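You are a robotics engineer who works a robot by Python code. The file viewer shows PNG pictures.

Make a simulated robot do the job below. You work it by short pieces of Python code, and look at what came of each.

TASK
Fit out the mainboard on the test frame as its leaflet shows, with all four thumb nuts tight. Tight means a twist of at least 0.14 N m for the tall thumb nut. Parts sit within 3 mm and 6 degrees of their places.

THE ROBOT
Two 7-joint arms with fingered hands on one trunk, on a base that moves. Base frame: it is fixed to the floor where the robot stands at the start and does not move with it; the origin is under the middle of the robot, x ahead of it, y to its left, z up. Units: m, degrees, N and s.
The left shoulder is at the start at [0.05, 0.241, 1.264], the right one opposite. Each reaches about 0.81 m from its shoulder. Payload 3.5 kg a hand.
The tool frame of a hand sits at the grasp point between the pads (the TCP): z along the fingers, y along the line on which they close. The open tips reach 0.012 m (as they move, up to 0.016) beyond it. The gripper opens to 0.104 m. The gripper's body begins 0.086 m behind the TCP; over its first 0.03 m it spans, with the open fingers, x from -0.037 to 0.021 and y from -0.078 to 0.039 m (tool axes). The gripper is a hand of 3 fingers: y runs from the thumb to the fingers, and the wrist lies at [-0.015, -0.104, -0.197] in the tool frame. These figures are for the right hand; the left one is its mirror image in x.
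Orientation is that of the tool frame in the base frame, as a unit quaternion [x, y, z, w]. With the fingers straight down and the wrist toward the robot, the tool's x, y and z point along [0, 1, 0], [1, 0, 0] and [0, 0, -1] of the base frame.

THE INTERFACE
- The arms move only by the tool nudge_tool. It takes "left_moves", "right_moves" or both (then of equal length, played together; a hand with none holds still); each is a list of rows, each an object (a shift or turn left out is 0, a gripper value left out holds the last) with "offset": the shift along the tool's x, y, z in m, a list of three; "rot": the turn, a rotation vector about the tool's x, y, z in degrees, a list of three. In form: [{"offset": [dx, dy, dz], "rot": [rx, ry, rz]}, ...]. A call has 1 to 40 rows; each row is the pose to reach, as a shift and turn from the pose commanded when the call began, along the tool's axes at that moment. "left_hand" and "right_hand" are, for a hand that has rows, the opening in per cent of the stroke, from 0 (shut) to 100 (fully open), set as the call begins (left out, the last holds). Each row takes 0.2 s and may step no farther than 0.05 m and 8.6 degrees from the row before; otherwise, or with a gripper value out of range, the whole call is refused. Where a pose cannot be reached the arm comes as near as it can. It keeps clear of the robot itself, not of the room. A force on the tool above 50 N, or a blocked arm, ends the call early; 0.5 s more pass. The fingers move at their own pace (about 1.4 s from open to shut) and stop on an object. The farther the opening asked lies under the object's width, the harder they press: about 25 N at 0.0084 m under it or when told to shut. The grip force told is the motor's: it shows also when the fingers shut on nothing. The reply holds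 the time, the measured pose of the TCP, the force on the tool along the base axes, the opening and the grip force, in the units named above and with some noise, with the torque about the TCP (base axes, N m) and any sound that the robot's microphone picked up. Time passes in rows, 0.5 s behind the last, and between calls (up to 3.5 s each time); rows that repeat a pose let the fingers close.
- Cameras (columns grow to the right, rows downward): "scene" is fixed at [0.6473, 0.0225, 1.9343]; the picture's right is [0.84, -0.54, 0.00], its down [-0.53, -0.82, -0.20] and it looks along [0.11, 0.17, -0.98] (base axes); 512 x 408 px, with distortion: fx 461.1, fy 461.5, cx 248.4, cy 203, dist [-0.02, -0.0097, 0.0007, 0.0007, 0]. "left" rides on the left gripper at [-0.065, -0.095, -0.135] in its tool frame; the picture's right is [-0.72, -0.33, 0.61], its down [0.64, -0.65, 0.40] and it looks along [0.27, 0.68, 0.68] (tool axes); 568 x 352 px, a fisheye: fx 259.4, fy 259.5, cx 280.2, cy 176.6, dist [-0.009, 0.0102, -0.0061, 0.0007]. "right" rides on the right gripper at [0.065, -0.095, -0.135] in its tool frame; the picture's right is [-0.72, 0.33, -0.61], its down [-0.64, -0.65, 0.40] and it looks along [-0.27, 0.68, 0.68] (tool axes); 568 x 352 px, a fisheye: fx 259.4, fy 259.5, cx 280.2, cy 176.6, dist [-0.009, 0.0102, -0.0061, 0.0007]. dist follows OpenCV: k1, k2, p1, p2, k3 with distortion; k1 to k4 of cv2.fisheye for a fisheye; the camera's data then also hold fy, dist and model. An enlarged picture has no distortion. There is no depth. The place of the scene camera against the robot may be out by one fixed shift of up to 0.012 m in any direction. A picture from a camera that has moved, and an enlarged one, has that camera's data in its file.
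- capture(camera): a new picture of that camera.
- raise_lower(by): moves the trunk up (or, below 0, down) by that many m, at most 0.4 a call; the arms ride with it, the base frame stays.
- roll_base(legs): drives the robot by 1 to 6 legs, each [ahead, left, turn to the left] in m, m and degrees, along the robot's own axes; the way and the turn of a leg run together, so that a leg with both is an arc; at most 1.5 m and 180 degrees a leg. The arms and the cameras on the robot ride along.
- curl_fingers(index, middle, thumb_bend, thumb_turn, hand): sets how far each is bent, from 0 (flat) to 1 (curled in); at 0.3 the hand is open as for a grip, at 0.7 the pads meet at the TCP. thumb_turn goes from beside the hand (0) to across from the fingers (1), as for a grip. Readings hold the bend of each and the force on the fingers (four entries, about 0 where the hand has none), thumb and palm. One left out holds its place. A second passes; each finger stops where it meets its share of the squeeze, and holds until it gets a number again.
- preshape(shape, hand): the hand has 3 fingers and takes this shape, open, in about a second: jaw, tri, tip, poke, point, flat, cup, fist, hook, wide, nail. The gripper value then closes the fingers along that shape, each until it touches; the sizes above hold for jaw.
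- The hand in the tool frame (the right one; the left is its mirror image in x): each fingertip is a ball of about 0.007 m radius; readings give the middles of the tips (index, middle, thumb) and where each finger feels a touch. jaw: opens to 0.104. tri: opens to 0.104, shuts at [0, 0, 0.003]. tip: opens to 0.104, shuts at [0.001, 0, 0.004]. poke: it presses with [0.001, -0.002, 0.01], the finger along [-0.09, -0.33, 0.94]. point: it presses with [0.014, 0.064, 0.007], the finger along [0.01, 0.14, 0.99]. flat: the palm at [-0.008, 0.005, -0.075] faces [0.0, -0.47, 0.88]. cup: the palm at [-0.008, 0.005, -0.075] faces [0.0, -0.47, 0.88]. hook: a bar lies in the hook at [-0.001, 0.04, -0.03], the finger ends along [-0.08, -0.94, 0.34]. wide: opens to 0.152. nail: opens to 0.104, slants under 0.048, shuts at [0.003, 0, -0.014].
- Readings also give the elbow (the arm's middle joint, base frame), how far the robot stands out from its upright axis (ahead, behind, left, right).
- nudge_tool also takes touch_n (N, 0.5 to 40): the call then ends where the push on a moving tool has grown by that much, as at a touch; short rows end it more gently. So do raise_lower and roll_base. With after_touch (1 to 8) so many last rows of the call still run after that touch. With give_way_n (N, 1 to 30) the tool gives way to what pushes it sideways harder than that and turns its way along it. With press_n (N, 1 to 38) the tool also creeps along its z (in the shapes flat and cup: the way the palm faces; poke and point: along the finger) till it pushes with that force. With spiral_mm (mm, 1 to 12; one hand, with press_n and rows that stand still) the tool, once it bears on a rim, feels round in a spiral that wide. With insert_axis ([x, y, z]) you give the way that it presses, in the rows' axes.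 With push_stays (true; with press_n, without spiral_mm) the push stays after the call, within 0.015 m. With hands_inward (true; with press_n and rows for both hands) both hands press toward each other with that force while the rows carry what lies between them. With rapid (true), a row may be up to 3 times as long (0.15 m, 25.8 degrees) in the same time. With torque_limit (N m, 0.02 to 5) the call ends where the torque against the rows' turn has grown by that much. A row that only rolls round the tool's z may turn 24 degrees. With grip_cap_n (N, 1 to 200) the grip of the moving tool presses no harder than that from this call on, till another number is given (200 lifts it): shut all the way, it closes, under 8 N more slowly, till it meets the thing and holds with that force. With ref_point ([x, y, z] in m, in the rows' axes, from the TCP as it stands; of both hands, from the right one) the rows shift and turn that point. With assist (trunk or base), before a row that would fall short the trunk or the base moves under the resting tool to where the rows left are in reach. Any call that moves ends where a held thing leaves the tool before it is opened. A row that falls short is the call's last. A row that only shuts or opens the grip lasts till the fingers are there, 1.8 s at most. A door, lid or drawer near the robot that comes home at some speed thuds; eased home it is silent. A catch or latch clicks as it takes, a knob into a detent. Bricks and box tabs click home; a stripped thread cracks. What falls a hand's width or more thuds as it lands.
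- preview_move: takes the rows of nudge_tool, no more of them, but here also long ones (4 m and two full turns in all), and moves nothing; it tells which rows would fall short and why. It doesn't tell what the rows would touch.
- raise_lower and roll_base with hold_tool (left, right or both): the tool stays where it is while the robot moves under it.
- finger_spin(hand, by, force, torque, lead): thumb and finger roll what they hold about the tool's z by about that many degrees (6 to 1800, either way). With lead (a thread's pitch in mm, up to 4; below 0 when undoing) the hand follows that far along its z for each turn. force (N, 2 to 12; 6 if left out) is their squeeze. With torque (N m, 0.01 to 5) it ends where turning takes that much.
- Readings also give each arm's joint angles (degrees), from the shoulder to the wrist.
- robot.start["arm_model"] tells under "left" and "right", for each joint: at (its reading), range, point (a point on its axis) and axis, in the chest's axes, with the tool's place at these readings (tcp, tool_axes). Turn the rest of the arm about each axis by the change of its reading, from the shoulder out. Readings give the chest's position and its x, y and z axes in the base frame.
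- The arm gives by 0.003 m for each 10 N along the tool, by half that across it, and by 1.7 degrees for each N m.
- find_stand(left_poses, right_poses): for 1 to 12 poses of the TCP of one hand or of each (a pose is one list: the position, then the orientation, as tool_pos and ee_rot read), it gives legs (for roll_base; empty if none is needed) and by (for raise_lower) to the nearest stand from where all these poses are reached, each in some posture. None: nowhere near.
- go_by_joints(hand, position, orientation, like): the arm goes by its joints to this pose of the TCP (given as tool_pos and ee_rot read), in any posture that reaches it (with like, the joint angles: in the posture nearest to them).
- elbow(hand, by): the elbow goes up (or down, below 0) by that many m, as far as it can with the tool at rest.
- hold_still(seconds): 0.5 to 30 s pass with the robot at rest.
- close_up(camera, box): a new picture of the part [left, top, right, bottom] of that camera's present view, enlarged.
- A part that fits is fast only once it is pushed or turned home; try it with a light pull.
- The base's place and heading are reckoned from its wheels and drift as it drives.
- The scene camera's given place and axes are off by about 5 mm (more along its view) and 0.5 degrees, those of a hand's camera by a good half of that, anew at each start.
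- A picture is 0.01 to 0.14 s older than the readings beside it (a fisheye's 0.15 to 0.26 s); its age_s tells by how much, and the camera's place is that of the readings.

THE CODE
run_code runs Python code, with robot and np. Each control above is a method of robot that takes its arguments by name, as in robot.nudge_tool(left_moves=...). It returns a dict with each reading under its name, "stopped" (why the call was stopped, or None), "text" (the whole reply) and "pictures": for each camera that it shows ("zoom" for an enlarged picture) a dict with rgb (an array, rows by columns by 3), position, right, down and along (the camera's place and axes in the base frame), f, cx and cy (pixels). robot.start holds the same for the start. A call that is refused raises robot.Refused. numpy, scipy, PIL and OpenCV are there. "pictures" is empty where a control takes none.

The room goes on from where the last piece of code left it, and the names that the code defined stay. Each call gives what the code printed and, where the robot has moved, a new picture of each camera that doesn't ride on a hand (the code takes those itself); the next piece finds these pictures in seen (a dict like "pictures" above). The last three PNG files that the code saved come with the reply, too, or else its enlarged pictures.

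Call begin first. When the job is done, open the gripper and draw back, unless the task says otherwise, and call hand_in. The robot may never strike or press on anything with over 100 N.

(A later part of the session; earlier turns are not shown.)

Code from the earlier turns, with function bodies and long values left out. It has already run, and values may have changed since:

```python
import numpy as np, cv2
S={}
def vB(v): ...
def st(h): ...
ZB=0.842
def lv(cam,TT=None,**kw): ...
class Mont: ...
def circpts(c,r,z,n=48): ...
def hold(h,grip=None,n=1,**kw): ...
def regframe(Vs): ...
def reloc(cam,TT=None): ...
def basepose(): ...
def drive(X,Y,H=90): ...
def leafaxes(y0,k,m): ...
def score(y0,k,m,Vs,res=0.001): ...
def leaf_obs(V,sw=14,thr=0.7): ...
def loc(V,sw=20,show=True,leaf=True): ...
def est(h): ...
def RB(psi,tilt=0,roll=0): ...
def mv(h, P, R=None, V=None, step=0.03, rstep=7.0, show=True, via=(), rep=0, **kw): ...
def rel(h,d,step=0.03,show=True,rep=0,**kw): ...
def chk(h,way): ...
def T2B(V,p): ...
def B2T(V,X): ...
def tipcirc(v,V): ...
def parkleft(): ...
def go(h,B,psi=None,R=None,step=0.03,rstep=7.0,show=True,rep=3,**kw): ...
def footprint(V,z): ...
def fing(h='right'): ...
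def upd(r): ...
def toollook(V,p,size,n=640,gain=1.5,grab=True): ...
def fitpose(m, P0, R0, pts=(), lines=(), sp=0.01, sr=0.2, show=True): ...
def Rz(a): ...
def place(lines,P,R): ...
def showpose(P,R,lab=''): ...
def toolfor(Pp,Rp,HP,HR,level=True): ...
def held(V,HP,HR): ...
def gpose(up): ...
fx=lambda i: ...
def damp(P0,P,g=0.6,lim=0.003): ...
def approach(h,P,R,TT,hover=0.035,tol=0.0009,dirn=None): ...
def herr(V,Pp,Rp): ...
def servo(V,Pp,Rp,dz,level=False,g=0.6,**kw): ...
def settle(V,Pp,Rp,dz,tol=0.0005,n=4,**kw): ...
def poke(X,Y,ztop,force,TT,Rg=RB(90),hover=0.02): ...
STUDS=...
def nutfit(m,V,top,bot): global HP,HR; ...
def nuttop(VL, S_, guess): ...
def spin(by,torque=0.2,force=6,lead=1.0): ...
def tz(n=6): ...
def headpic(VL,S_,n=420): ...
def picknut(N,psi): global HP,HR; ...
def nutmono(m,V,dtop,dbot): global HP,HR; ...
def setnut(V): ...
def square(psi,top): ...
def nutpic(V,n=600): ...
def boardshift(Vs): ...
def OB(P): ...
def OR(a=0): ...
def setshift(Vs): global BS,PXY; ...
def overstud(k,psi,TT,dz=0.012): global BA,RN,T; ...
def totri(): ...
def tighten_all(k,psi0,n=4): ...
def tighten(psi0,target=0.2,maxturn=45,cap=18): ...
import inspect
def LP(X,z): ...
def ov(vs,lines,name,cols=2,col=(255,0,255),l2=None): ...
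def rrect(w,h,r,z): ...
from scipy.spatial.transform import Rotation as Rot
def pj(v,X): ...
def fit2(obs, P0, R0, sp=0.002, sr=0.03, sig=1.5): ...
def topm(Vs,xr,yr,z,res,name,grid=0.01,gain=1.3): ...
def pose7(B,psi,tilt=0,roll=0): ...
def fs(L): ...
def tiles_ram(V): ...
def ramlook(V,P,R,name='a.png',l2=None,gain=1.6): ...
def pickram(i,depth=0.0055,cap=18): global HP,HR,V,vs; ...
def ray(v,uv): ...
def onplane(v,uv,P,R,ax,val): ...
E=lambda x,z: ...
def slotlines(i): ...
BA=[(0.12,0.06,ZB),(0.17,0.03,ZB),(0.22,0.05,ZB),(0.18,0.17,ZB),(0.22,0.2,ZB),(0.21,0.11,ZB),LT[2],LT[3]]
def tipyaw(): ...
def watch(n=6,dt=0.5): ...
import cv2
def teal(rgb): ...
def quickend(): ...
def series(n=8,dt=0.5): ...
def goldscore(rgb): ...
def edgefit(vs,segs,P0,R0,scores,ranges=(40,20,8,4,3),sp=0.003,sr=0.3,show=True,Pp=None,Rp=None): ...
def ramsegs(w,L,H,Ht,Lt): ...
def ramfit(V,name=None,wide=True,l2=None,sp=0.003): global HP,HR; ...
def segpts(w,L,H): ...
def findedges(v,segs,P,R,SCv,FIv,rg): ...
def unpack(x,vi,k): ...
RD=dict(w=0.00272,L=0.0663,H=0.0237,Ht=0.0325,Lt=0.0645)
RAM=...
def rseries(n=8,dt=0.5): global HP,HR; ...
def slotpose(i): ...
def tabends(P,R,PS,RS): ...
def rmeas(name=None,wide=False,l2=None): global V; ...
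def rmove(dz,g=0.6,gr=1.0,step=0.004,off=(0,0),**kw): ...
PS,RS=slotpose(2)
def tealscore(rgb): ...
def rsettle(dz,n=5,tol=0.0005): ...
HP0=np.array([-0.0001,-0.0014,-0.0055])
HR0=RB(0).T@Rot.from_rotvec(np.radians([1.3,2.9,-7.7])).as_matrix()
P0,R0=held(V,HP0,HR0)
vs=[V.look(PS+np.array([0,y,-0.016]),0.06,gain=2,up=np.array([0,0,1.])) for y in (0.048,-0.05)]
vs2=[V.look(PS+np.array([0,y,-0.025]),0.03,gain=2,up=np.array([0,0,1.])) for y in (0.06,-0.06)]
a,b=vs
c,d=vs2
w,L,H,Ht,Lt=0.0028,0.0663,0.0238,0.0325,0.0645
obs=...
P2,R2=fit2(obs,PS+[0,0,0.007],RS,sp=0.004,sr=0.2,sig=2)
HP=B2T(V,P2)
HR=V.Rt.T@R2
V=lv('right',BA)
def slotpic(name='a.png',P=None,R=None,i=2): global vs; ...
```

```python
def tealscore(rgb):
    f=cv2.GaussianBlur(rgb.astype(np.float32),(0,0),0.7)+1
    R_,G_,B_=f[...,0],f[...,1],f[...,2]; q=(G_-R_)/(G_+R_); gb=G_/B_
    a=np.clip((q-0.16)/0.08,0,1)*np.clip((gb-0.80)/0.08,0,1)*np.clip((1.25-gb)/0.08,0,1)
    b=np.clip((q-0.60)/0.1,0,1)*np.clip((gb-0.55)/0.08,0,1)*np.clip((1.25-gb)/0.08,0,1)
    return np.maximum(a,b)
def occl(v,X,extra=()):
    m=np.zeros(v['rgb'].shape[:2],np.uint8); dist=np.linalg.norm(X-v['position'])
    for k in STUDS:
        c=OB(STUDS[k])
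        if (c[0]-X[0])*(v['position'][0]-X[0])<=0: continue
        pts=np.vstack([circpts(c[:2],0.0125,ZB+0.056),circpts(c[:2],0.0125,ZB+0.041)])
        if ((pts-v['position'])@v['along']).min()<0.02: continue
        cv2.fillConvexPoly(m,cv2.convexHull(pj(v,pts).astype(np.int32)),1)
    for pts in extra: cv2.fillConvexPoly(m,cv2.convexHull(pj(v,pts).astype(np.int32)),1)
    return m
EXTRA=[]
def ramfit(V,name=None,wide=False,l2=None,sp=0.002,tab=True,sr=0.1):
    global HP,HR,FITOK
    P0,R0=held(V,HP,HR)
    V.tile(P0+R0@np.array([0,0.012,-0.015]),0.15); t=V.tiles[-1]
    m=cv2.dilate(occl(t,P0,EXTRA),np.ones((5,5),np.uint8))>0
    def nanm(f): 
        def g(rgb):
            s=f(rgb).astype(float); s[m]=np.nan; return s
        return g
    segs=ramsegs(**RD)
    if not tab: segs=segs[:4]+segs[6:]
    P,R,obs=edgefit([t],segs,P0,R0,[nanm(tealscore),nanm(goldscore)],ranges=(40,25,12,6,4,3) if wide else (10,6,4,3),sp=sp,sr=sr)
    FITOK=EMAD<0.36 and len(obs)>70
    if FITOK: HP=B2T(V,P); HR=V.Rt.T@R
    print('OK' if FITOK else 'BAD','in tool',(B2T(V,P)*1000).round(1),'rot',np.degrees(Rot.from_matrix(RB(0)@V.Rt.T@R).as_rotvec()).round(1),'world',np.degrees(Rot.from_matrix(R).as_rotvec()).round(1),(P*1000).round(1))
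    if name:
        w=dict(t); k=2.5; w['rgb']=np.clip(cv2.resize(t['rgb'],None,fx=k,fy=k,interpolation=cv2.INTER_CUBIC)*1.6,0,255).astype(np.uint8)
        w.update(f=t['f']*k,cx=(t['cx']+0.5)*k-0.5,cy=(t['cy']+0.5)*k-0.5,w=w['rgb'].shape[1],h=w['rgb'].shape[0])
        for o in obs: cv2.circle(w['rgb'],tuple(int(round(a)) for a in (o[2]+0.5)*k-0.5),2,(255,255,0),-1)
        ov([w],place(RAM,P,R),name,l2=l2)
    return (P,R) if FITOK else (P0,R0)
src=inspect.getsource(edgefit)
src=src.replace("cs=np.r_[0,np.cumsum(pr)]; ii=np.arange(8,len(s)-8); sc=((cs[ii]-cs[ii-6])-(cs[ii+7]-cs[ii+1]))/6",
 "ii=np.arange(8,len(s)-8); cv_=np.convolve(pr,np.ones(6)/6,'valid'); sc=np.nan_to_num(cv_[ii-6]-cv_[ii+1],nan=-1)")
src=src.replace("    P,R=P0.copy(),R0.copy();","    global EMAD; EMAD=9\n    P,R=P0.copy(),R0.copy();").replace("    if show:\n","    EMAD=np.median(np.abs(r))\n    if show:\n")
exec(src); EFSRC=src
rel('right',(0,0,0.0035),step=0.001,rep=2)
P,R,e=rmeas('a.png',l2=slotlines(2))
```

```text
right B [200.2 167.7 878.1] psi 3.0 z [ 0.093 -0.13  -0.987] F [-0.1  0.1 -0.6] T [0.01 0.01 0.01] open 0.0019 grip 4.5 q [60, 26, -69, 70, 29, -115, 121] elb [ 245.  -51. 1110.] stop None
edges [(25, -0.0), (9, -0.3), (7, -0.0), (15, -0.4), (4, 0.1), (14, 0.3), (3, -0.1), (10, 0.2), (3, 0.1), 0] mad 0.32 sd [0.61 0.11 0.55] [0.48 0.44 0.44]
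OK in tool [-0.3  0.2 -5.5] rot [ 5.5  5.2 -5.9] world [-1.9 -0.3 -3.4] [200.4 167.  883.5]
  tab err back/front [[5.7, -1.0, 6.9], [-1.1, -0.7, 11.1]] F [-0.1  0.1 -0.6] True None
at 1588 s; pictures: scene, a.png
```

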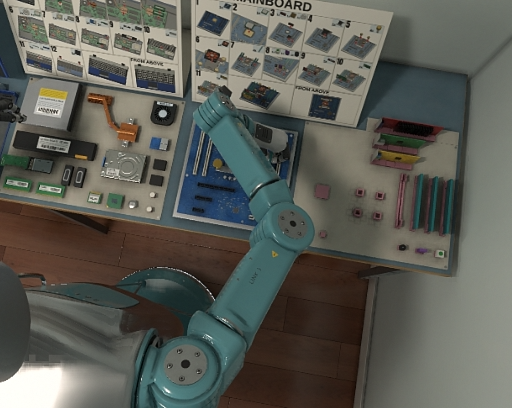

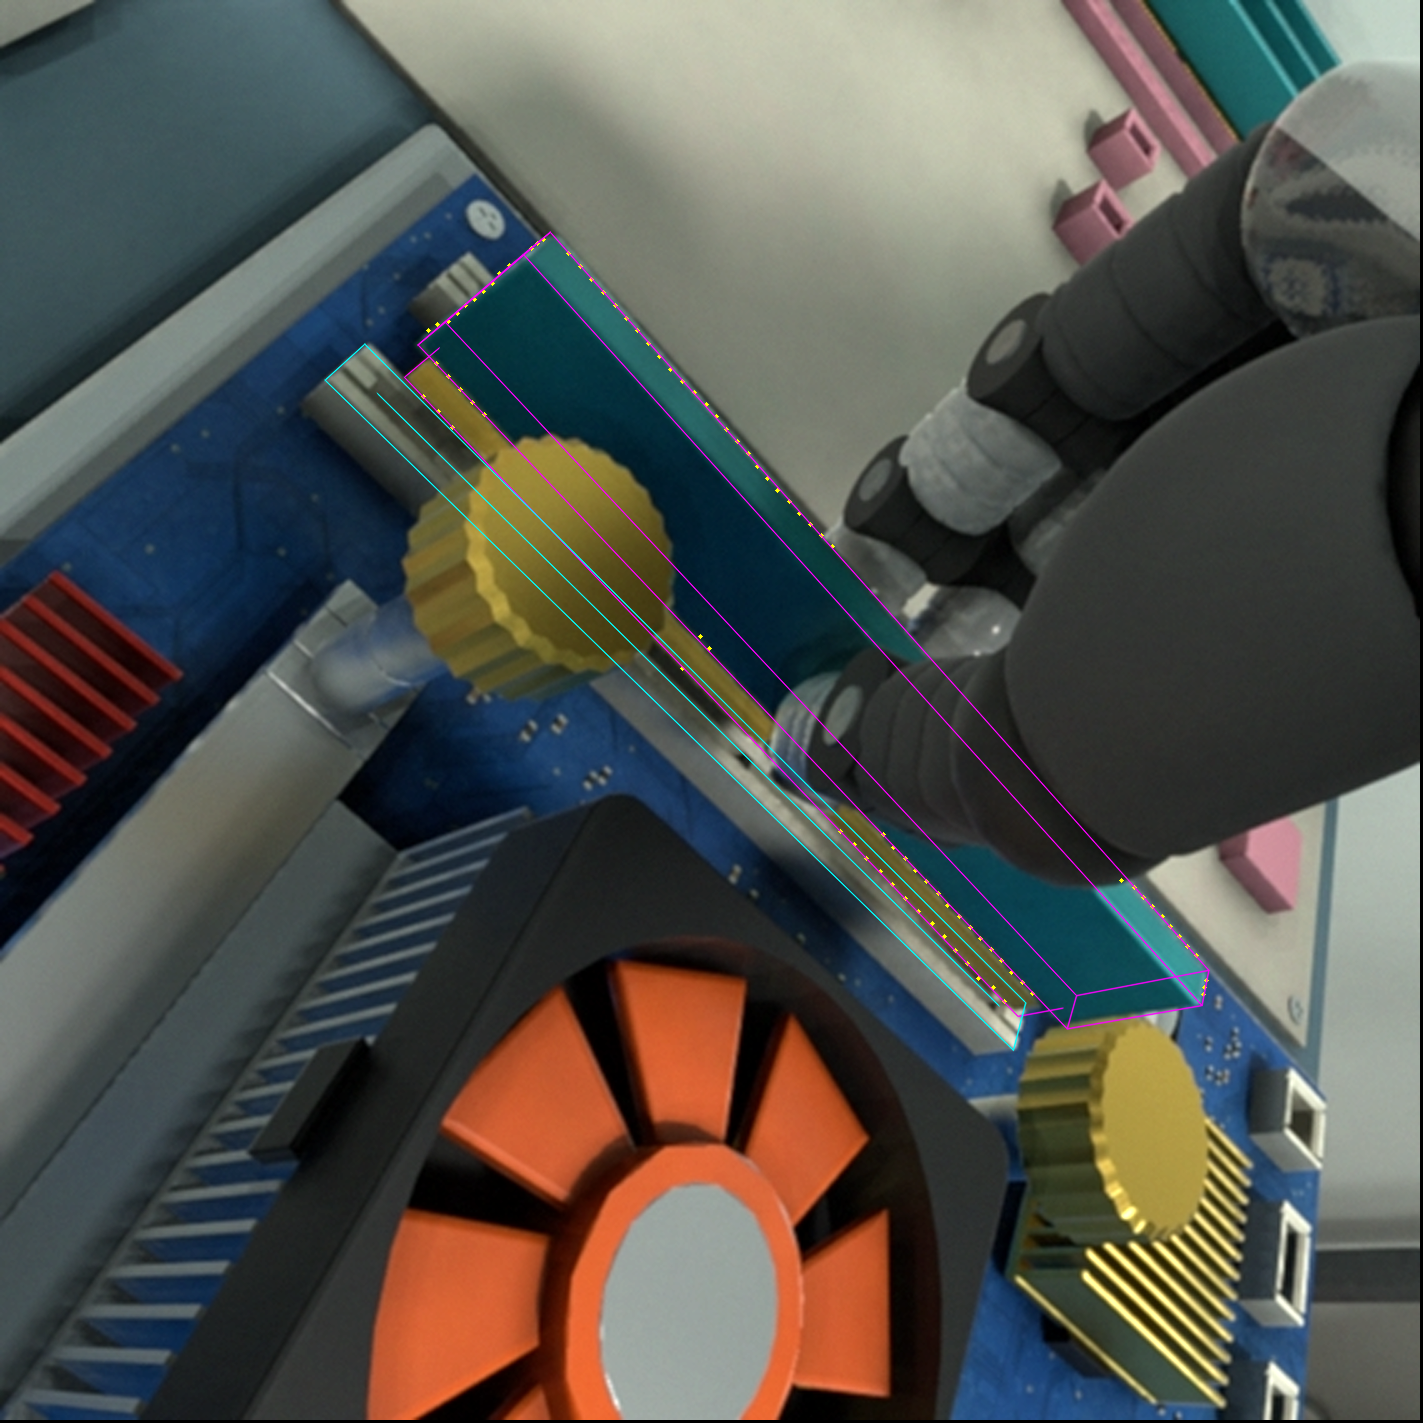

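```python
rel('right',(0,0,0.03),step=0.006,rep=3)
P,R,e=rmeas(wide=True)
rmove(0.04,g=1,gr=1,step=0.004)
FITS=[]
for i in range(3):
    upd(robot.hold_still(seconds=0.5)); P,R,e=rmeas('a.png' if i==2 else None,l2=slotlines(2))
```

```text
right B [201.1 168.  909.1] psi 3.0 z [ 0.093 -0.13  -0.987] F [-0.3 -0.7 -0.4] T [-0.01 -0.01 -0.01] open 0.0019 grip 4.5 q [68, 28, -78, 75, 40, -116, 126] elb [ 256.  -36. 1146.] stop None
edges [(25, -0.1), (9, -0.2), (25, -0.2), (17, -0.2), (13, 1.8), (8, 0.4), (3, 0.1), (10, -0.0), (3, -0.3), (10, 0.2)] mad 0.21 sd [0.51 0.09 0.48] [0.38 0.39 0.33]
OK in tool [-0.7 -1.2 -6.6] rot [ 7.   3.8 -4.8] world [-0.4 -1.6 -2.2] [198.9 166.8 915.1]
  tab err back/front [[3.7, -0.2, 40.2], [-0.5, -0.1, 41.0]] F [-0.3 -0.7 -0.4] True None
edges [(25, -0.0), (9, -0.4), (25, -0.2), (17, -0.2), (11, 1.8), (7, 0.4), (3, 0.6), (10, -0.8), (3, 0.3), (10, -0.0)] mad 0.28 sd [0.55 0.12 0.52] [0.42 0.44 0.36]
OK in tool [-0.5 -1.5 -7. ] rot [ 7.2  3.4 -4.7] world [ 0.3 -0.1 -0.3] [197.1 167.2 914.9]
  tab err back/front [[-1.0, 0.6, 40.7], [-0.9, 0.6, 40.0]] F [ 0.8 -0.  -0.7] True None
edges [(25, 0.0), (9, -0.5), (25, -0.1), (17, -0.2), (9, 1.9), (8, 0.4), (3, 0.3), (10, -0.6), (3, 0.3), (10, -0.1)] mad 0.27 sd [0.53 0.12 0.51] [0.41 0.43 0.35]
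OK in tool [-0.5 -1.8 -7.2] rot [ 7.4  3.3 -4.5] world [ 0.5 -0.3 -0.1] [196.8 167.3 915. ]
  tab err back/front [[-1.5, 0.7, 41.1], [-1.0, 0.7, 40.0]] F [ 0.   0.  -0.4] True None
edges [(25, -0.0), (9, -0.5), (25, -0.1), (17, -0.1), (10, 1.9), (8, 0.3), (3, 0.3), (10, -0.6), (3, 0.3), (10, -0.0)] mad 0.23 sd [0.53 0.12 0.51] [0.41 0.43 0.35]
OK in tool [-0.5 -1.8 -7.3] rot [ 7.4  3.3 -4.5] world [ 0.5 -0.3 -0.2] [196.8 167.3 915.1]
  tab err back/front [[-1.5, 0.8, 41.1], [-1.1, 0.8, 40.1]] F [-0.2  0.9  0.2] True None
at 1593 s; pictures: scene, a.png
```

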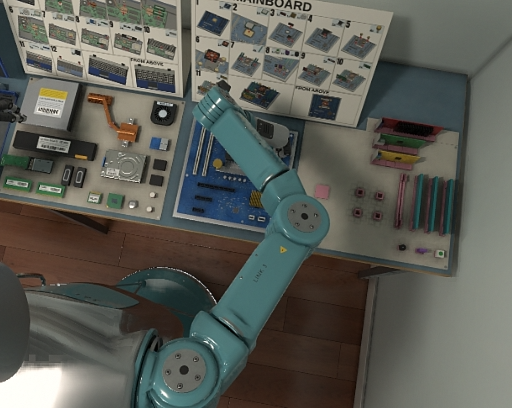

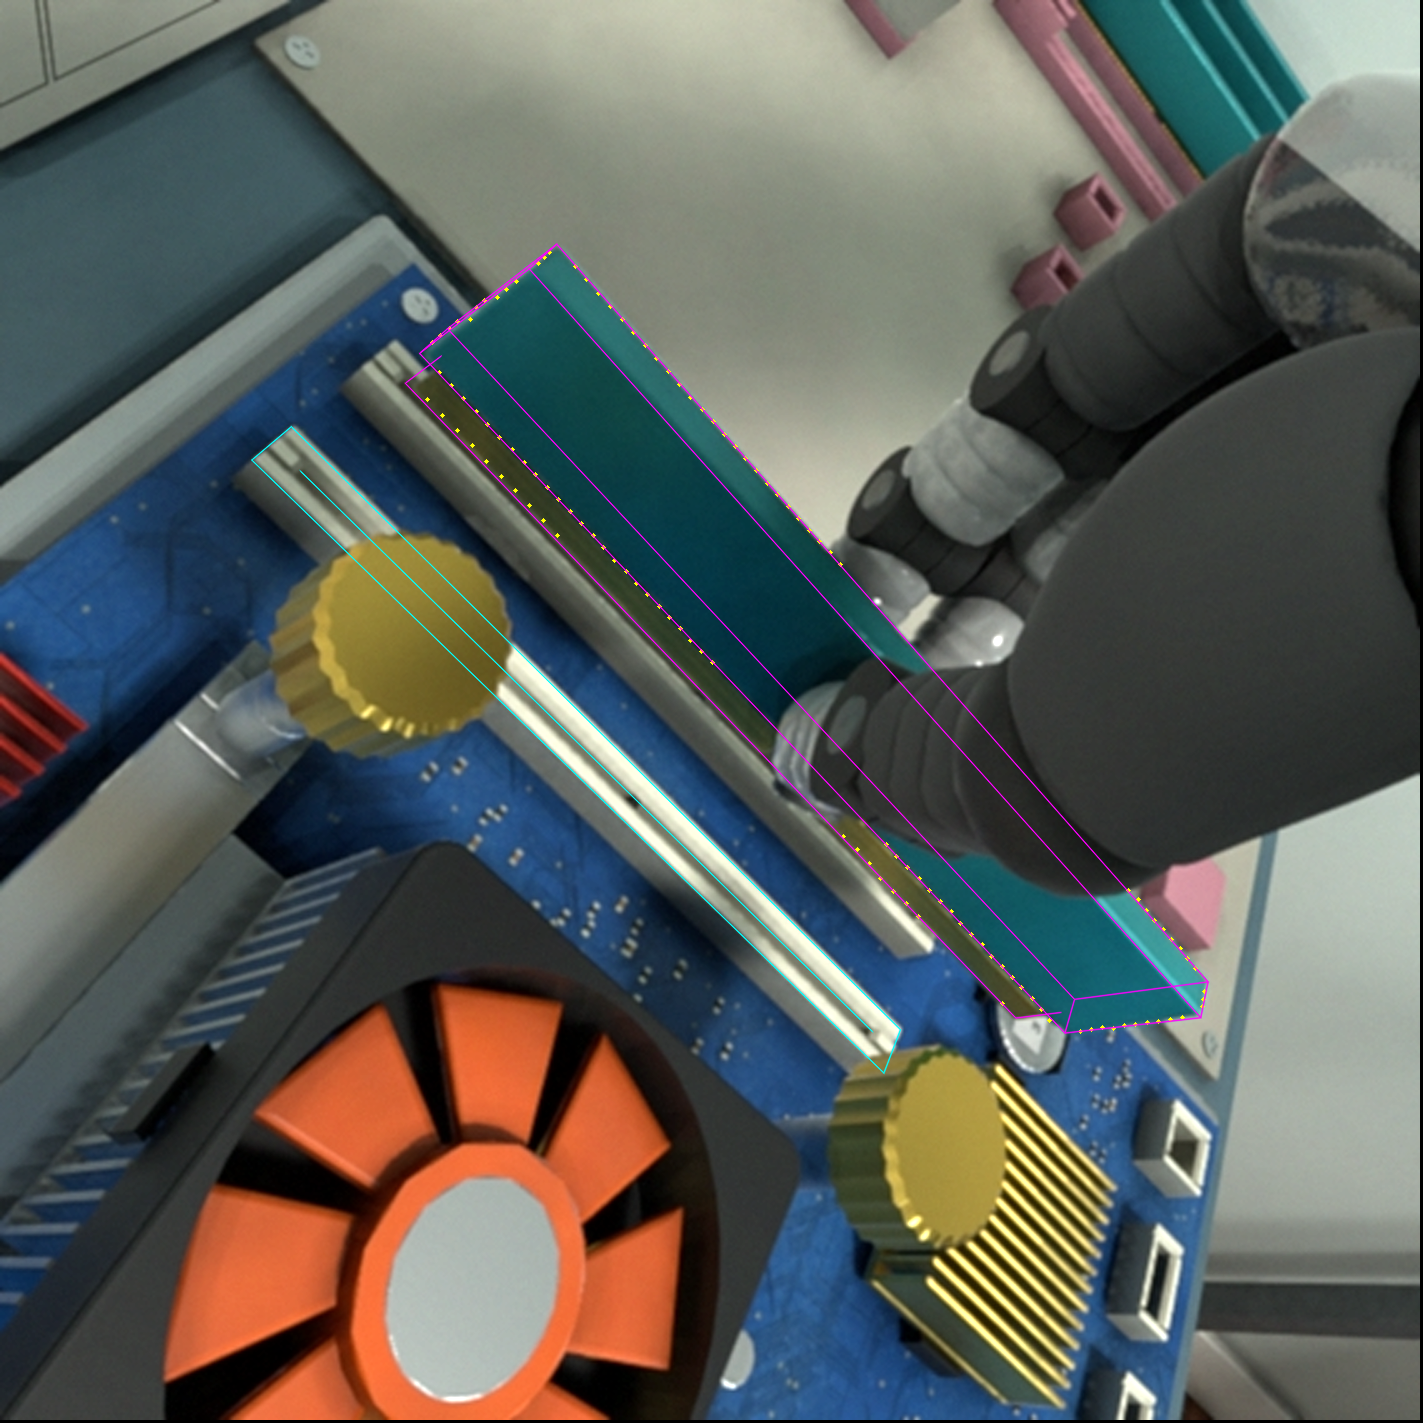

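```python
HP=np.array([-0.0006,-0.0012,-0.0066]); HR=RB(0).T@Rot.from_rotvec(np.radians([7.0,3.8,-4.8])).as_matrix()
def rloc():
    global V
    V=lv('right',BA,show=False); P,R=held(V,HP,HR); e=tabends(P,R,PS,RS)
    print('  tab',(e*1000).round(1).tolist(),'roll',np.degrees(Rot.from_matrix(RS.T@R).as_rotvec()).round(1),'F',vB(S['right_ft_force']).round(1),V.loc,S['stopped']); return P,R,e
def rsettle(dz,n=5,tol=0.0004,off=(0,0)):
    for i in range(n):
        rmove(dz,g=0.55,gr=0.6,step=0.003,off=off)
        P,R,e=rloc()
        if np.abs(e[:,:2]-off).max()<tol and abs(e[:,2].mean()-dz)<0.001: break
    return P,R,e
def endpics(name='a.png',size=0.035):
    global vs
    P,R=held(V,HP,HR)
    vs=[V.look(PS+np.array([0,y,-0.022]),size,gain=2.2,up=np.array([0,0,1.])) for y in (0.06,-0.06)]
    ov(vs,place(RAM,P,R),name,l2=place([np.array([(0,-0.0645,-0.0247),(0,0.0645,-0.0247)])],PS,RS))
rloc(); rmove(0.018,g=1,gr=1,step=0.005); rloc()
rmove(0.012,g=0.7,gr=0.7,step=0.003); rloc()
rsettle(0.0105)
endpics()
```

```text
tab [[-0.8, 0.4, 40.0], [-1.0, 0.4, 39.9]] roll [ 0.1  0.2 -0.1] F [-0.2  0.9  0.2] True None
  tab [[1.4, -1.4, 17.9], [1.2, -1.4, 17.7]] roll [ 0.1  0.2 -0.1] F [-0.2  0.2 -0.7] True None
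  tab [[-0.6, -0.3, 12.4], [-0.8, -0.3, 12.3]] roll [ 0.   0.2 -0.1] F [-0.  -0.7 -0.5] True None
  tab [[-0.4, -0.2, 11.2], [0.3, -0.1, 11.9]] roll [-0.3 -0.3  0.3] F [-0.6 -0.3  0.2] True None
  tab [[-0.8, 0.4, 10.1], [-0.3, 0.4, 10.5]] roll [-0.2 -0.1  0.2] F [ 0.3 -0.  -0.3] True None
  tab [[0.7, 0.9, 11.7], [0.1, 0.9, 10.9]] roll [ 0.3 -0.1 -0.3] F [ 0.3 -1.2 -0.3] True None
  tab [[-0.1, -0.2, 10.7], [-0.1, -0.2, 10.2]] roll [ 0.2 -0.1 -0. ] F [-0.2 -1.  -0.8] True None
at 1598 s; pictures: scene, a.png
```

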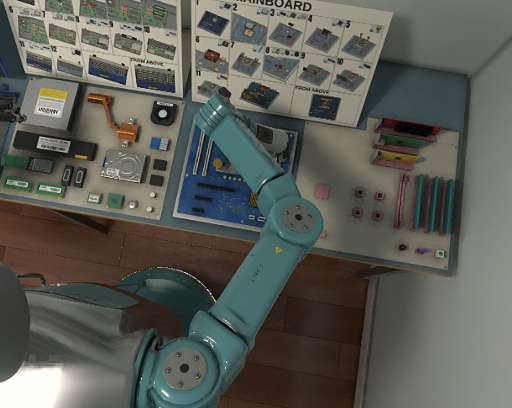

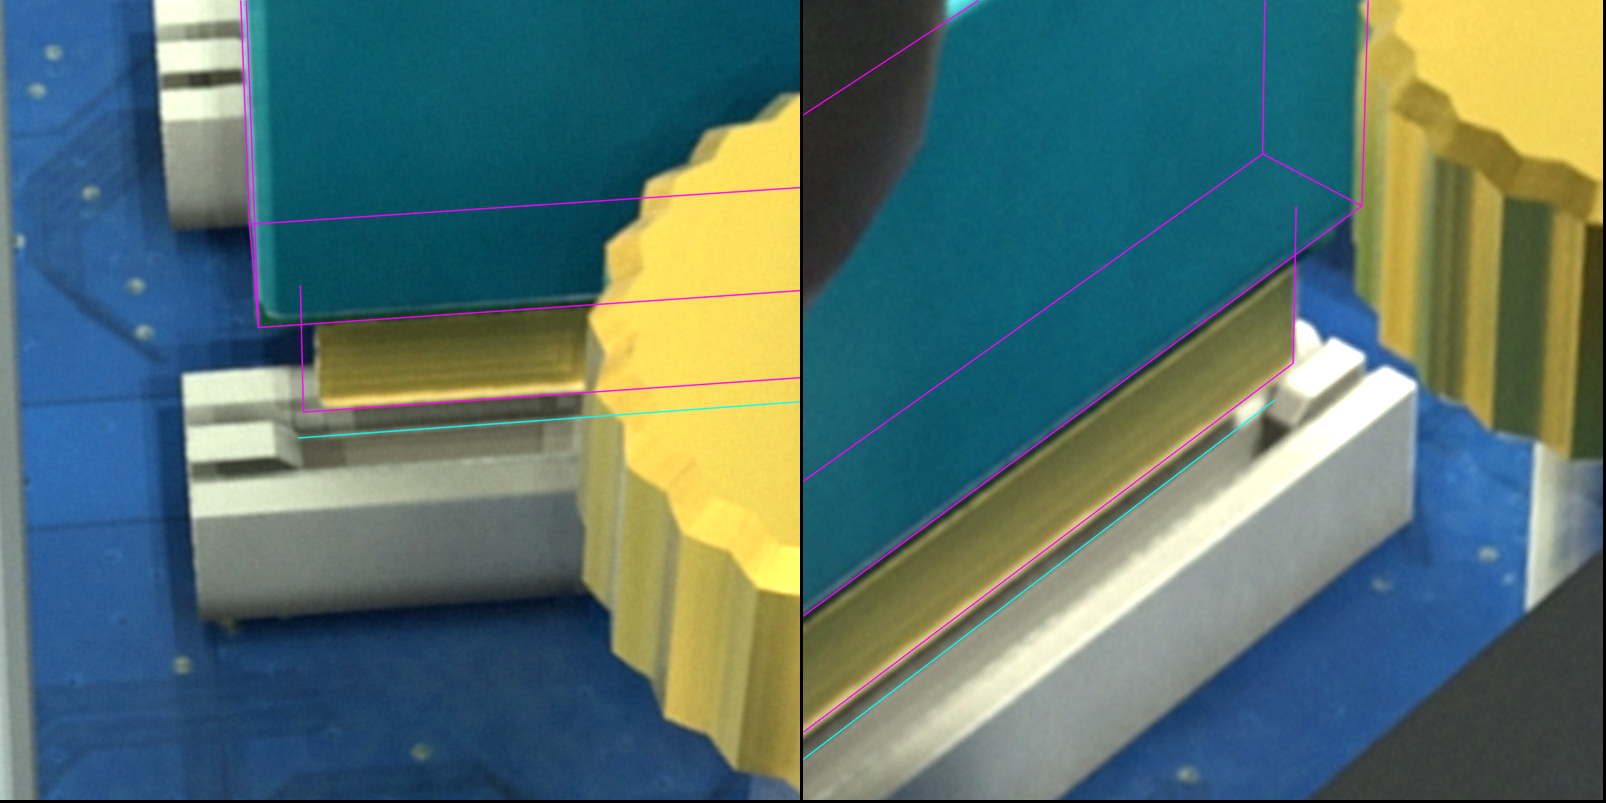

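```python
OFF=np.array([0,0.0004])
rsettle(0.009,off=OFF,tol=0.00035)
r=rel('right',(0,0,-0.006),step=0.0007,rep=2,touch_n=2.5,show=False); rloc(); fing()
endpics()
```

```text
tab [[0.1, -0.2, 10.7], [-0.1, -0.2, 10.4]] roll [ 0.1 -0.1 -0.1] F [ 0.7 -0.7  0.6] True None
  tab [[-0.6, 0.2, 8.7], [-0.7, 0.2, 9.8]] roll [-0.5  0.2 -0.1] F [ 0.5 -0.4 -0.6] True None
  tab [[0.7, 0.9, 9.8], [0.5, 0.9, 9.4]] roll [ 0.2 -0.1 -0.1] F [-1.  -0.9 -0.2] True None
  tab [[0.7, 0.9, 9.6], [0.6, 0.9, 9.2]] roll [ 0.2 -0.1 -0.1] F [-0.9 -0.  -0.4] True None
  tab [[0.6, 0.9, 9.7], [0.5, 0.9, 9.4]] roll [ 0.1 -0.1 -0.1] F [-1.3 -0.1 -0.7] True None
  tab [[-0.8, -0.2, 8.2], [-0.1, -0.1, 8.4]] roll [-0.1  0.2  0.3] F [0.3 0.3 0. ] True stopped in row 4 (right hand): the force on the tool changed by as much as was asked; the commanded pose now lies on the row's line, as far along as the tool got
jaw open 0.0019 grip 5.0 ff [2.7, 3.1, 0.1, 0.0, 5.5, 0.0] tips [[6.2, 7.3, 3.6], [-11.2, 6.4, 3.5], [-1.6, -10.3, 3.7]] touch [[0.0063, 0.0019, 0.004], [-0.0105, 0.0008, 0.0019], [-0.0008, -0.0048, 0.004]]
at 1602 s; pictures: scene, a.png
```

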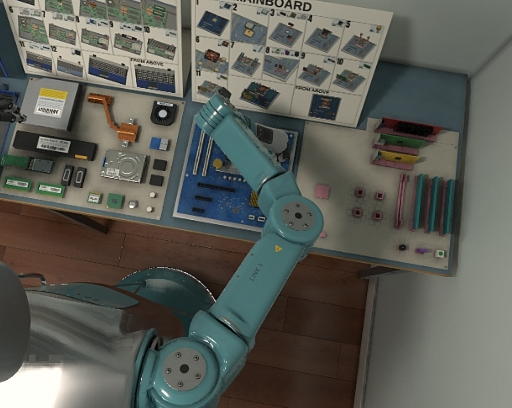

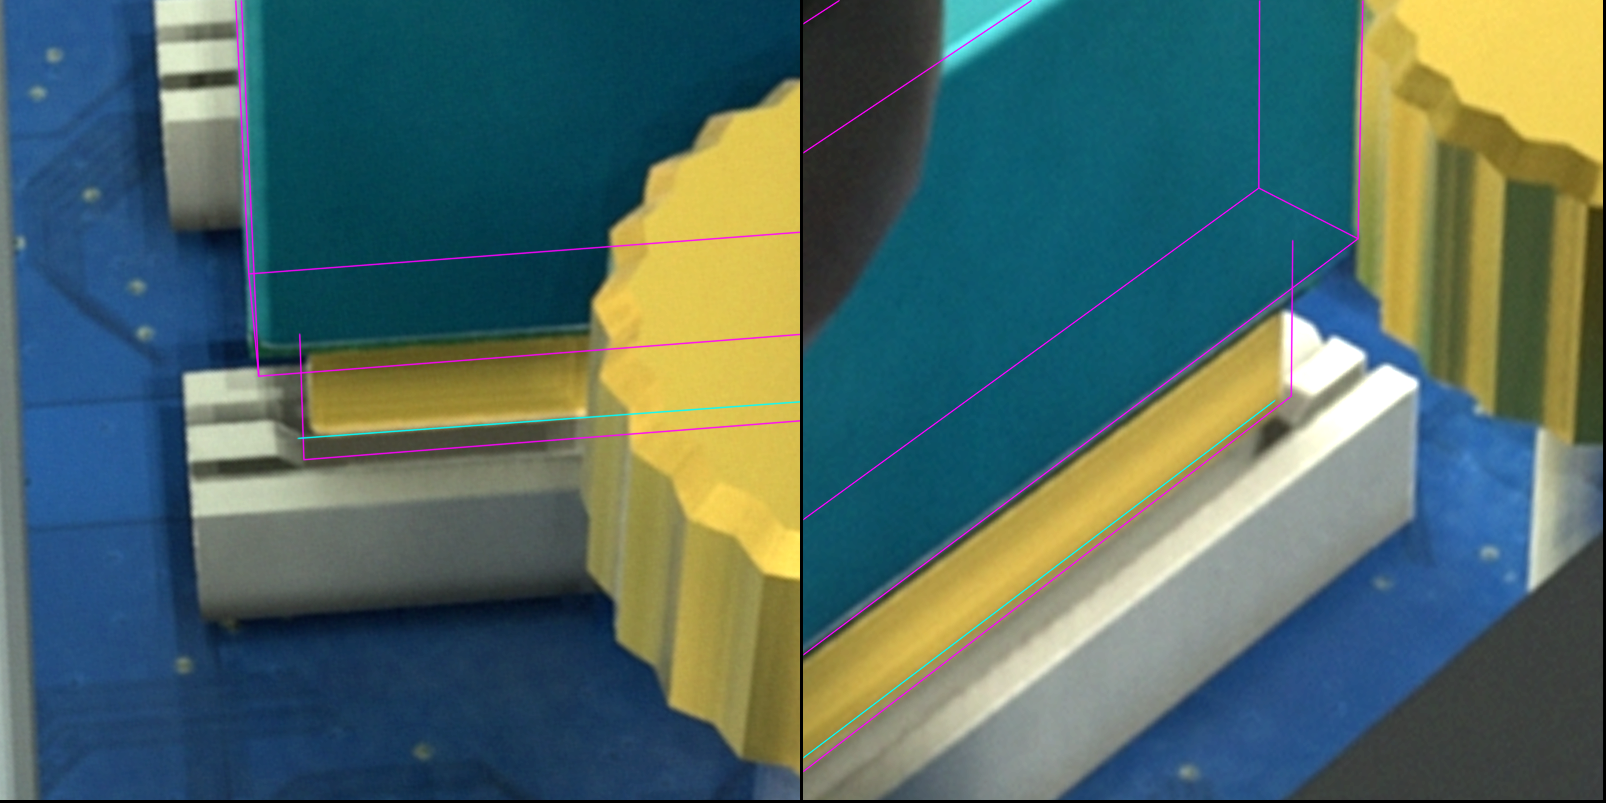

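```python
def nudgeB(d,yaw=0,n=3,**kw):
    V0=est('right'); return mv('right',V0.P+np.array(d),Rz(yaw)@V0.Rt,V0,step=max(np.linalg.norm(d)/n,0.0003),rstep=0.5,rep=2,show=False,**kw)
nudgeB((-0.0005,0,-0.0005),yaw=0.7); rloc()
r=rel('right',(0,0,-0.005),step=0.0007,rep=2,touch_n=4,show=False); rloc(); fing()
endpics()
```

```text
tab [[-1.1, -0.1, 8.3], [0.6, -0.1, 8.6]] roll [-0.1  0.2  0.8] F [-0.1 -0.3 -0.2] True None
  tab [[-1.2, 0.4, 6.9], [0.5, 0.4, 7.2]] roll [-0.2  0.1  0.7] F [-0.3  0.2  0.8] True stopped in row 7 (right hand): the force on the tool changed by as much as was asked; the commanded pose now lies on the row's line, as far along as the tool got
jaw open 0.0023 grip 5.0 ff [2.6, 3.0, 0.0, 0.1, 6.0, 0.0] tips [[6.2, 7.3, 3.6], [-11.2, 6.4, 3.5], [-1.6, -10.3, 3.7]] touch [[0.0073, 0.0014, 0.0036], [-0.0102, 0.0004, 0.0021], [-0.0013, -0.0049, 0.0047]]
at 1605 s; pictures: scene, a.png
```

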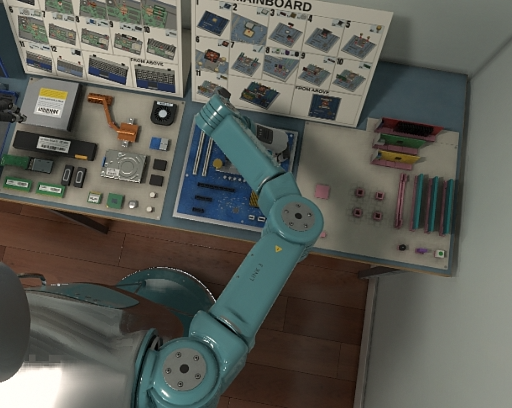

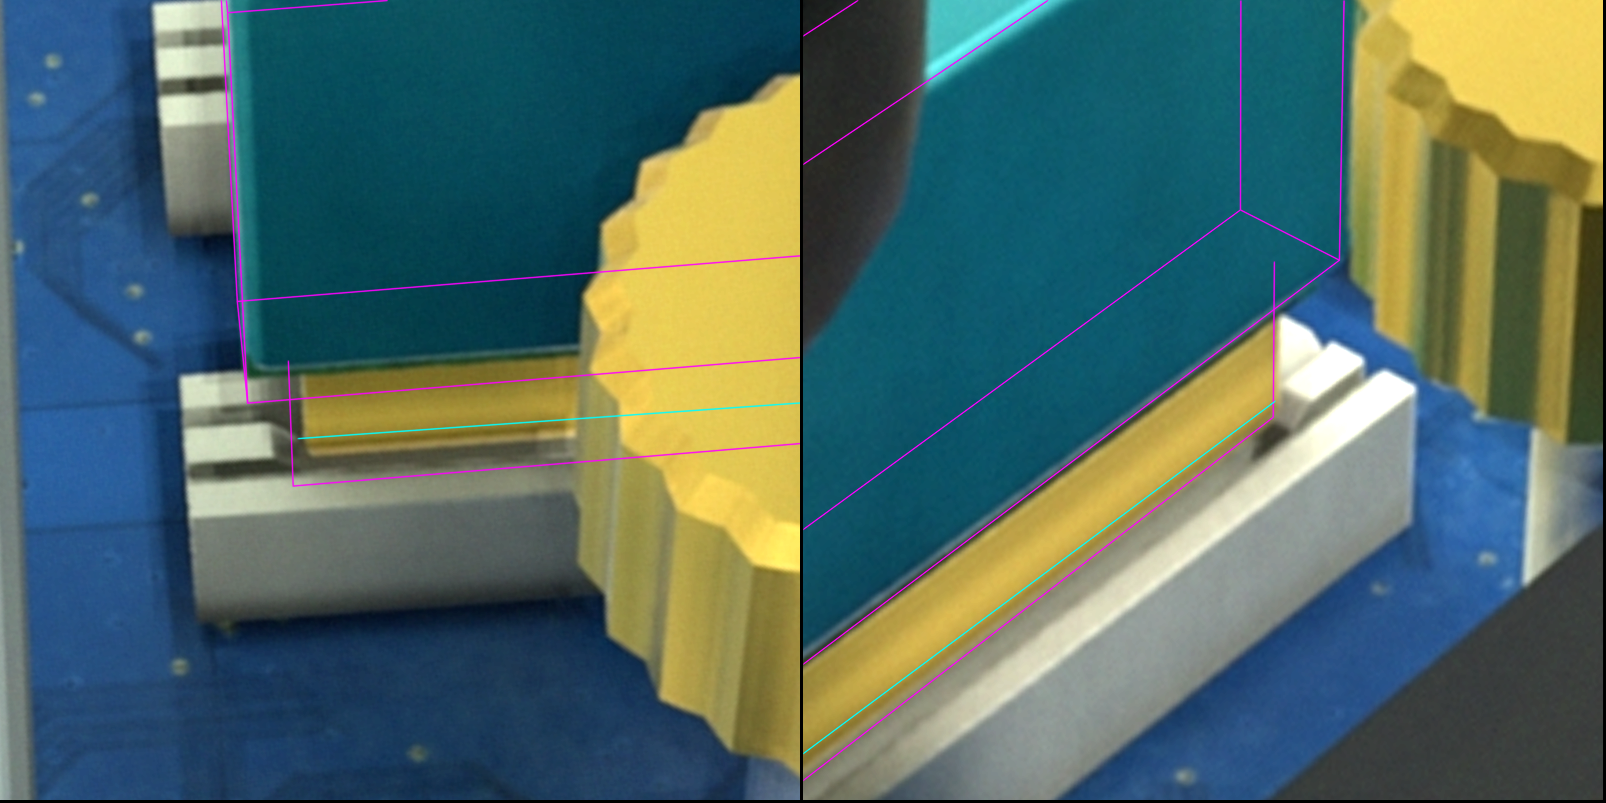

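```python
ax=(est('right').Rt.T@np.array([0,0,-1.0])).round(4).tolist(); print(ax)
r=hold('right',n=8,press_n=6,insert_axis=ax); rloc(); fing()
endpics()
```

```text
[0.1286, -0.0589, 0.9899]
  tab [[-1.3, 0.5, 6.0], [0.3, 0.5, 6.1]] roll [-0.1  0.1  0.7] F [ 0.2 -1.4  4.6] True None
jaw open 0.0023 grip 4.8 ff [2.8, 3.3, 0.0, 0.0, 6.4, 0.1] tips [[6.2, 7.3, 3.6], [-11.2, 6.4, 3.5], [-1.6, -10.3, 3.7]] touch [[0.0073, 0.0016, 0.0039], [-0.0104, 0.0009, 0.002], [-0.0016, -0.0056, 0.0031]]
at 1607 s; pictures: scene, a.png
```

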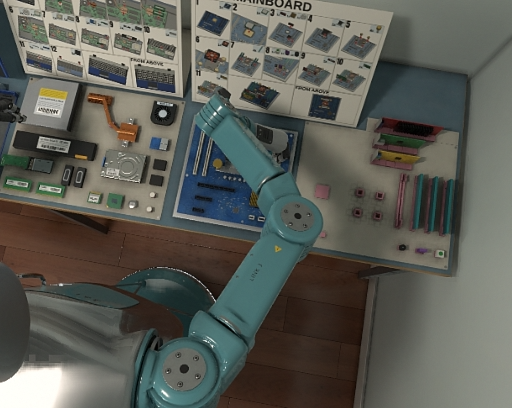

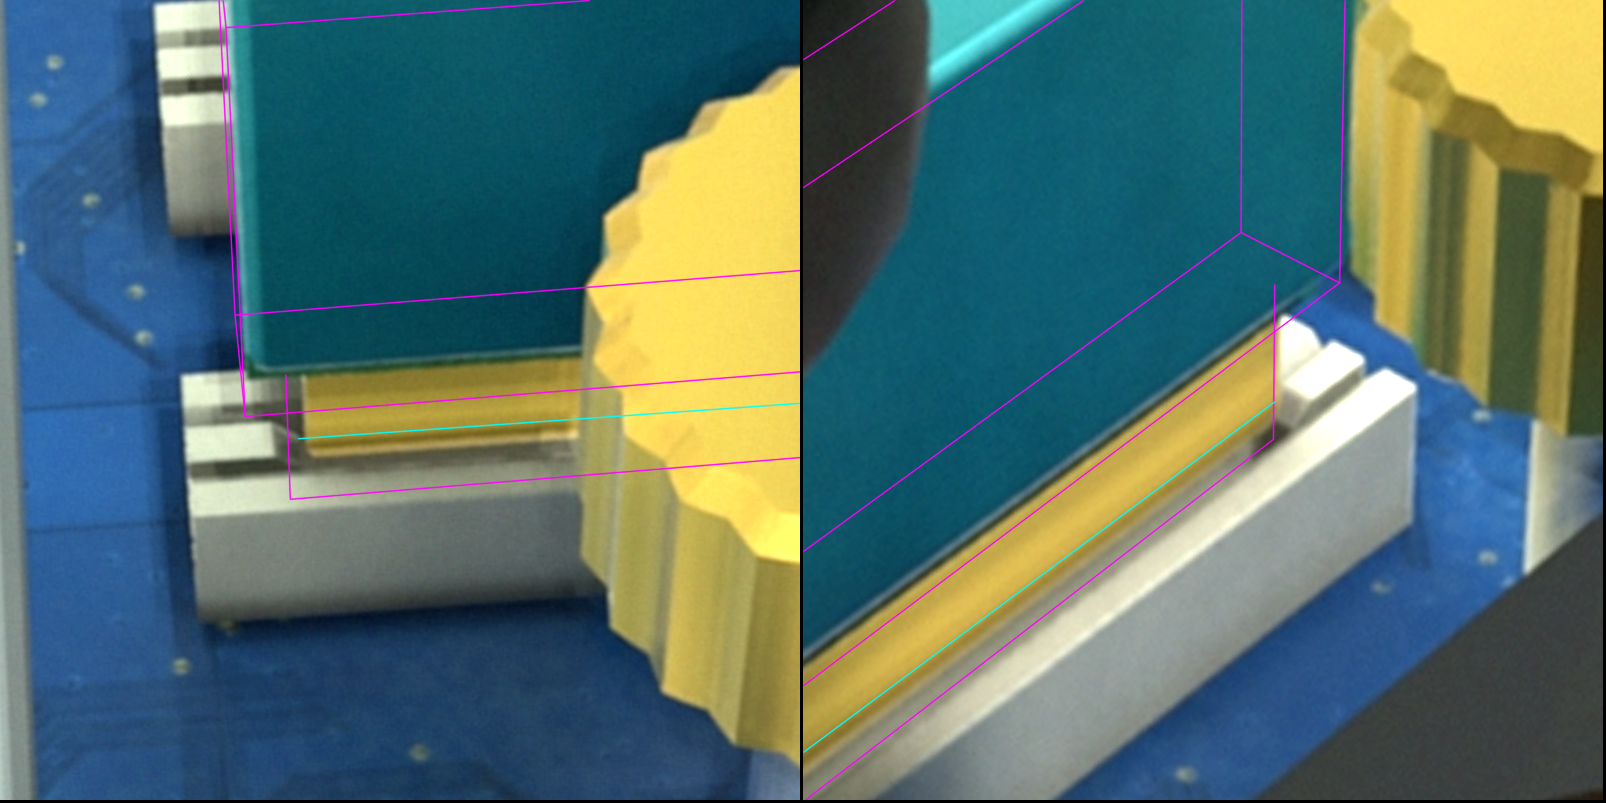

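```python
vs=[V.look(PS+np.array([0,y,-0.024]),s,gain=2.2,up=np.array([0,0,1.])) for y,s in ((-0.002,0.04),(0.062,0.018),(-0.062,0.018),(-0.03,0.04))]
ov(vs,place([np.array([(0,-0.0063,-0.0247),(0,-0.0063,-0.020)])],PS,RS),'a.png')
```

```text
at 1607 s; pictures: a.png
```

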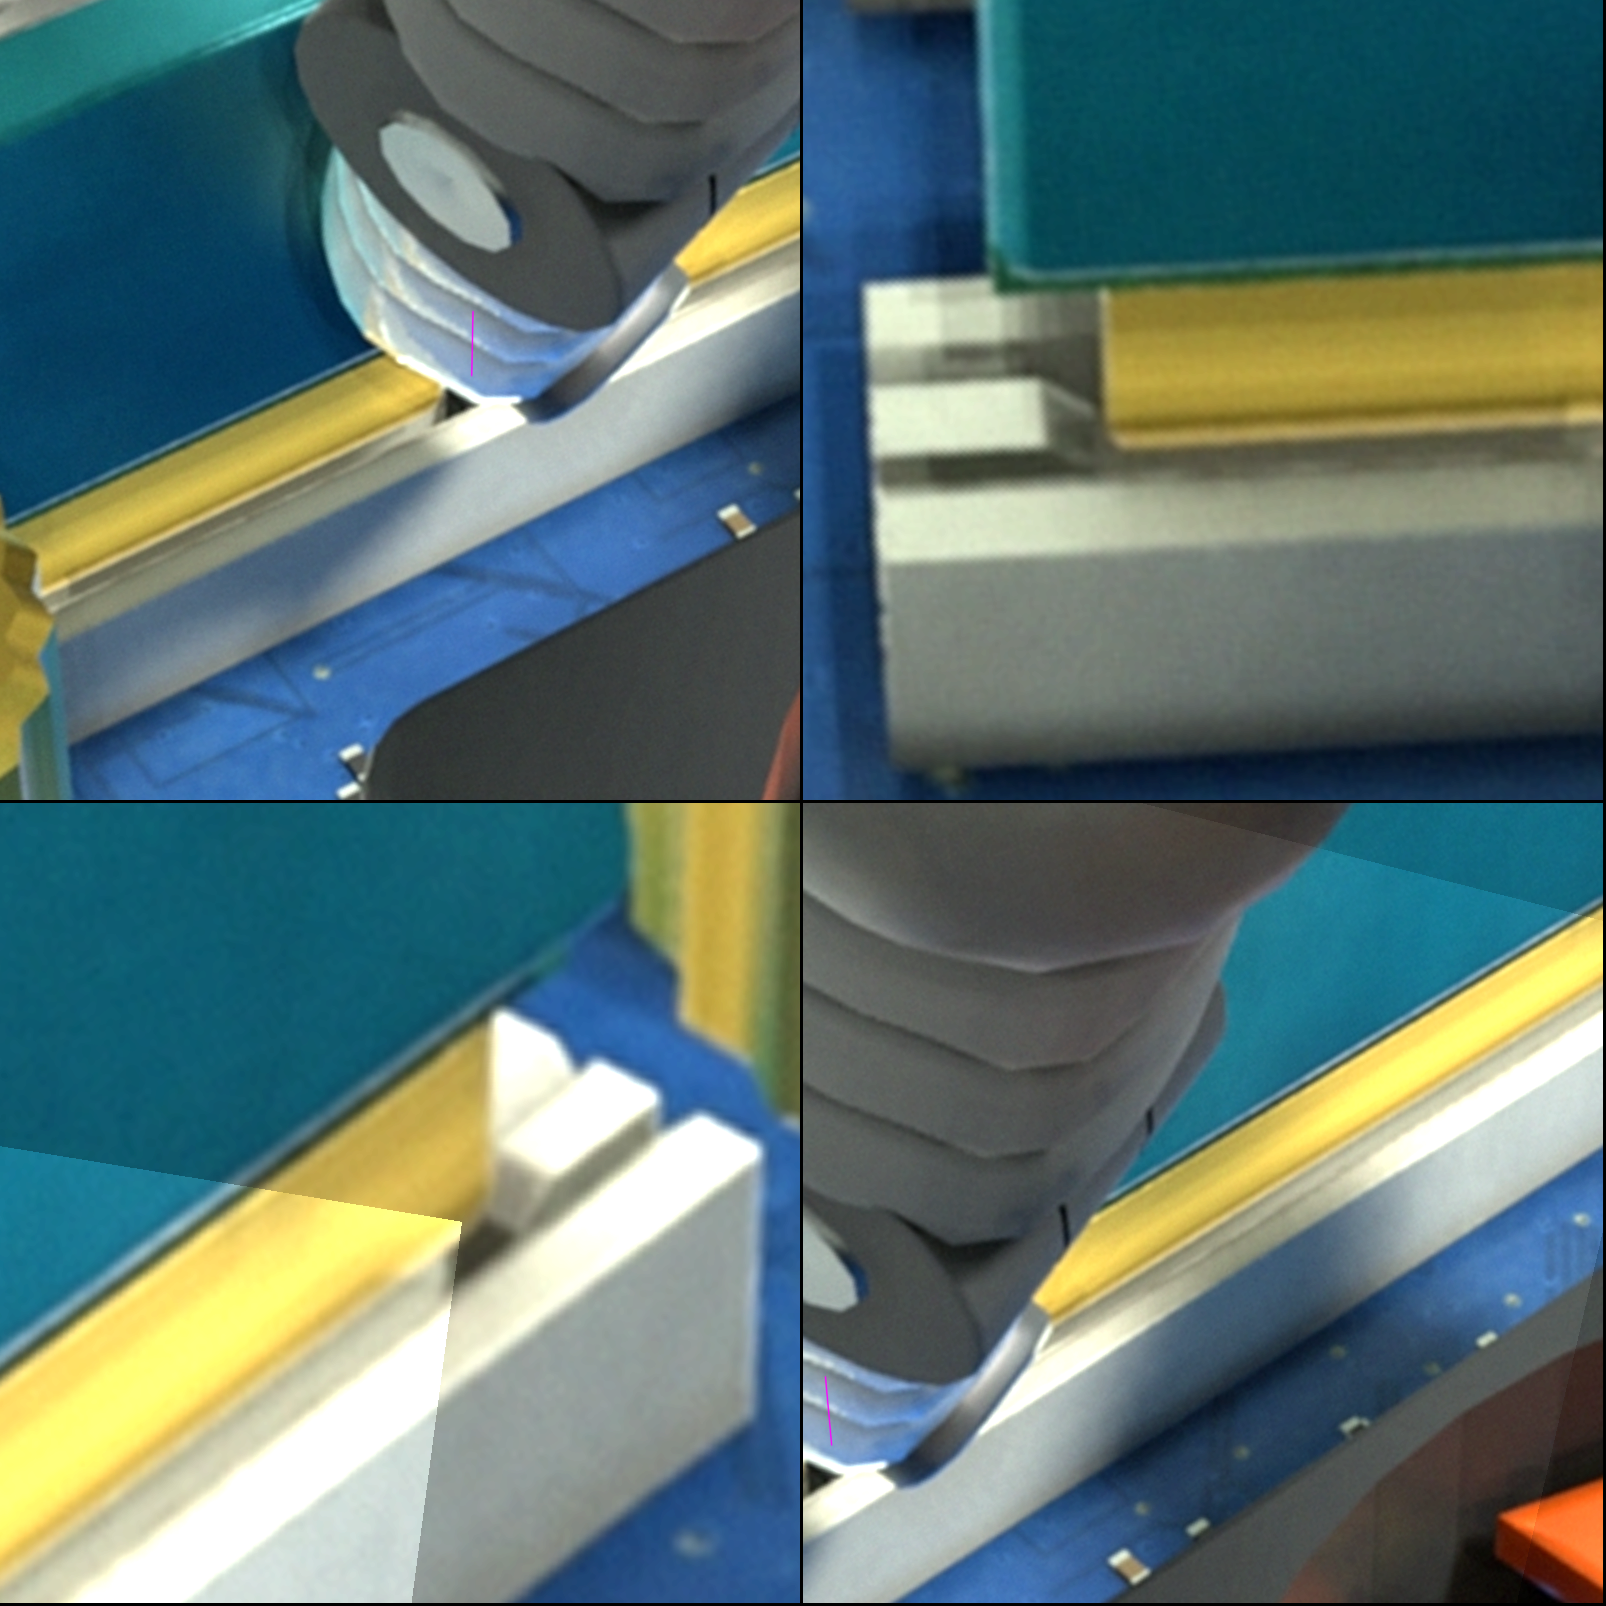

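```python
nudgeB((-0.0012,0,0.0008)); rloc()
nudgeB((-0.0008,0,-0.0003)); rloc()
r=rel('right',(0,0,-0.005),step=0.0007,rep=2,touch_n=4,show=False); rloc(); fing()
def corners(name='a.png'):
    global vs
    vs=[V.look(PS+np.array([0,y,-0.024]),0.022,gain=2.0,up=np.array([0,0,1.])) for y in (0.062,-0.062)]
    Mont(vs,name)
corners()
```

```text
tab [[-2.4, 0.5, 5.9], [-0.8, 0.5, 6.2]] roll [-0.1  0.1  0.7] F [-0.2 -0.5  3.8] True None
  tab [[-2.8, 0.6, 5.9], [-1.1, 0.6, 6.0]] roll [-0.1  0.2  0.8] F [-0.5 -0.7  4.4] True None
  tab [[-3.3, 1.2, 2.5], [-1.5, 1.2, 2.7]] roll [-0.1  0.2  0.8] F [-1.3 -0.1  6.2] True None
jaw open 0.0021 grip 5.2 ff [3.3, 3.7, 0.0, 0.0, 6.3, 0.0] tips [[6.5, 8.4, 3.5], [-11.4, 6.1, 1.8], [-1.6, -10.3, 3.7]] touch [[0.0074, 0.0019, 0.0035], [-0.0105, 0.001, 0.0027], [-0.0026, -0.0054, 0.0021]]
at 1612 s; pictures: scene, a.png
```

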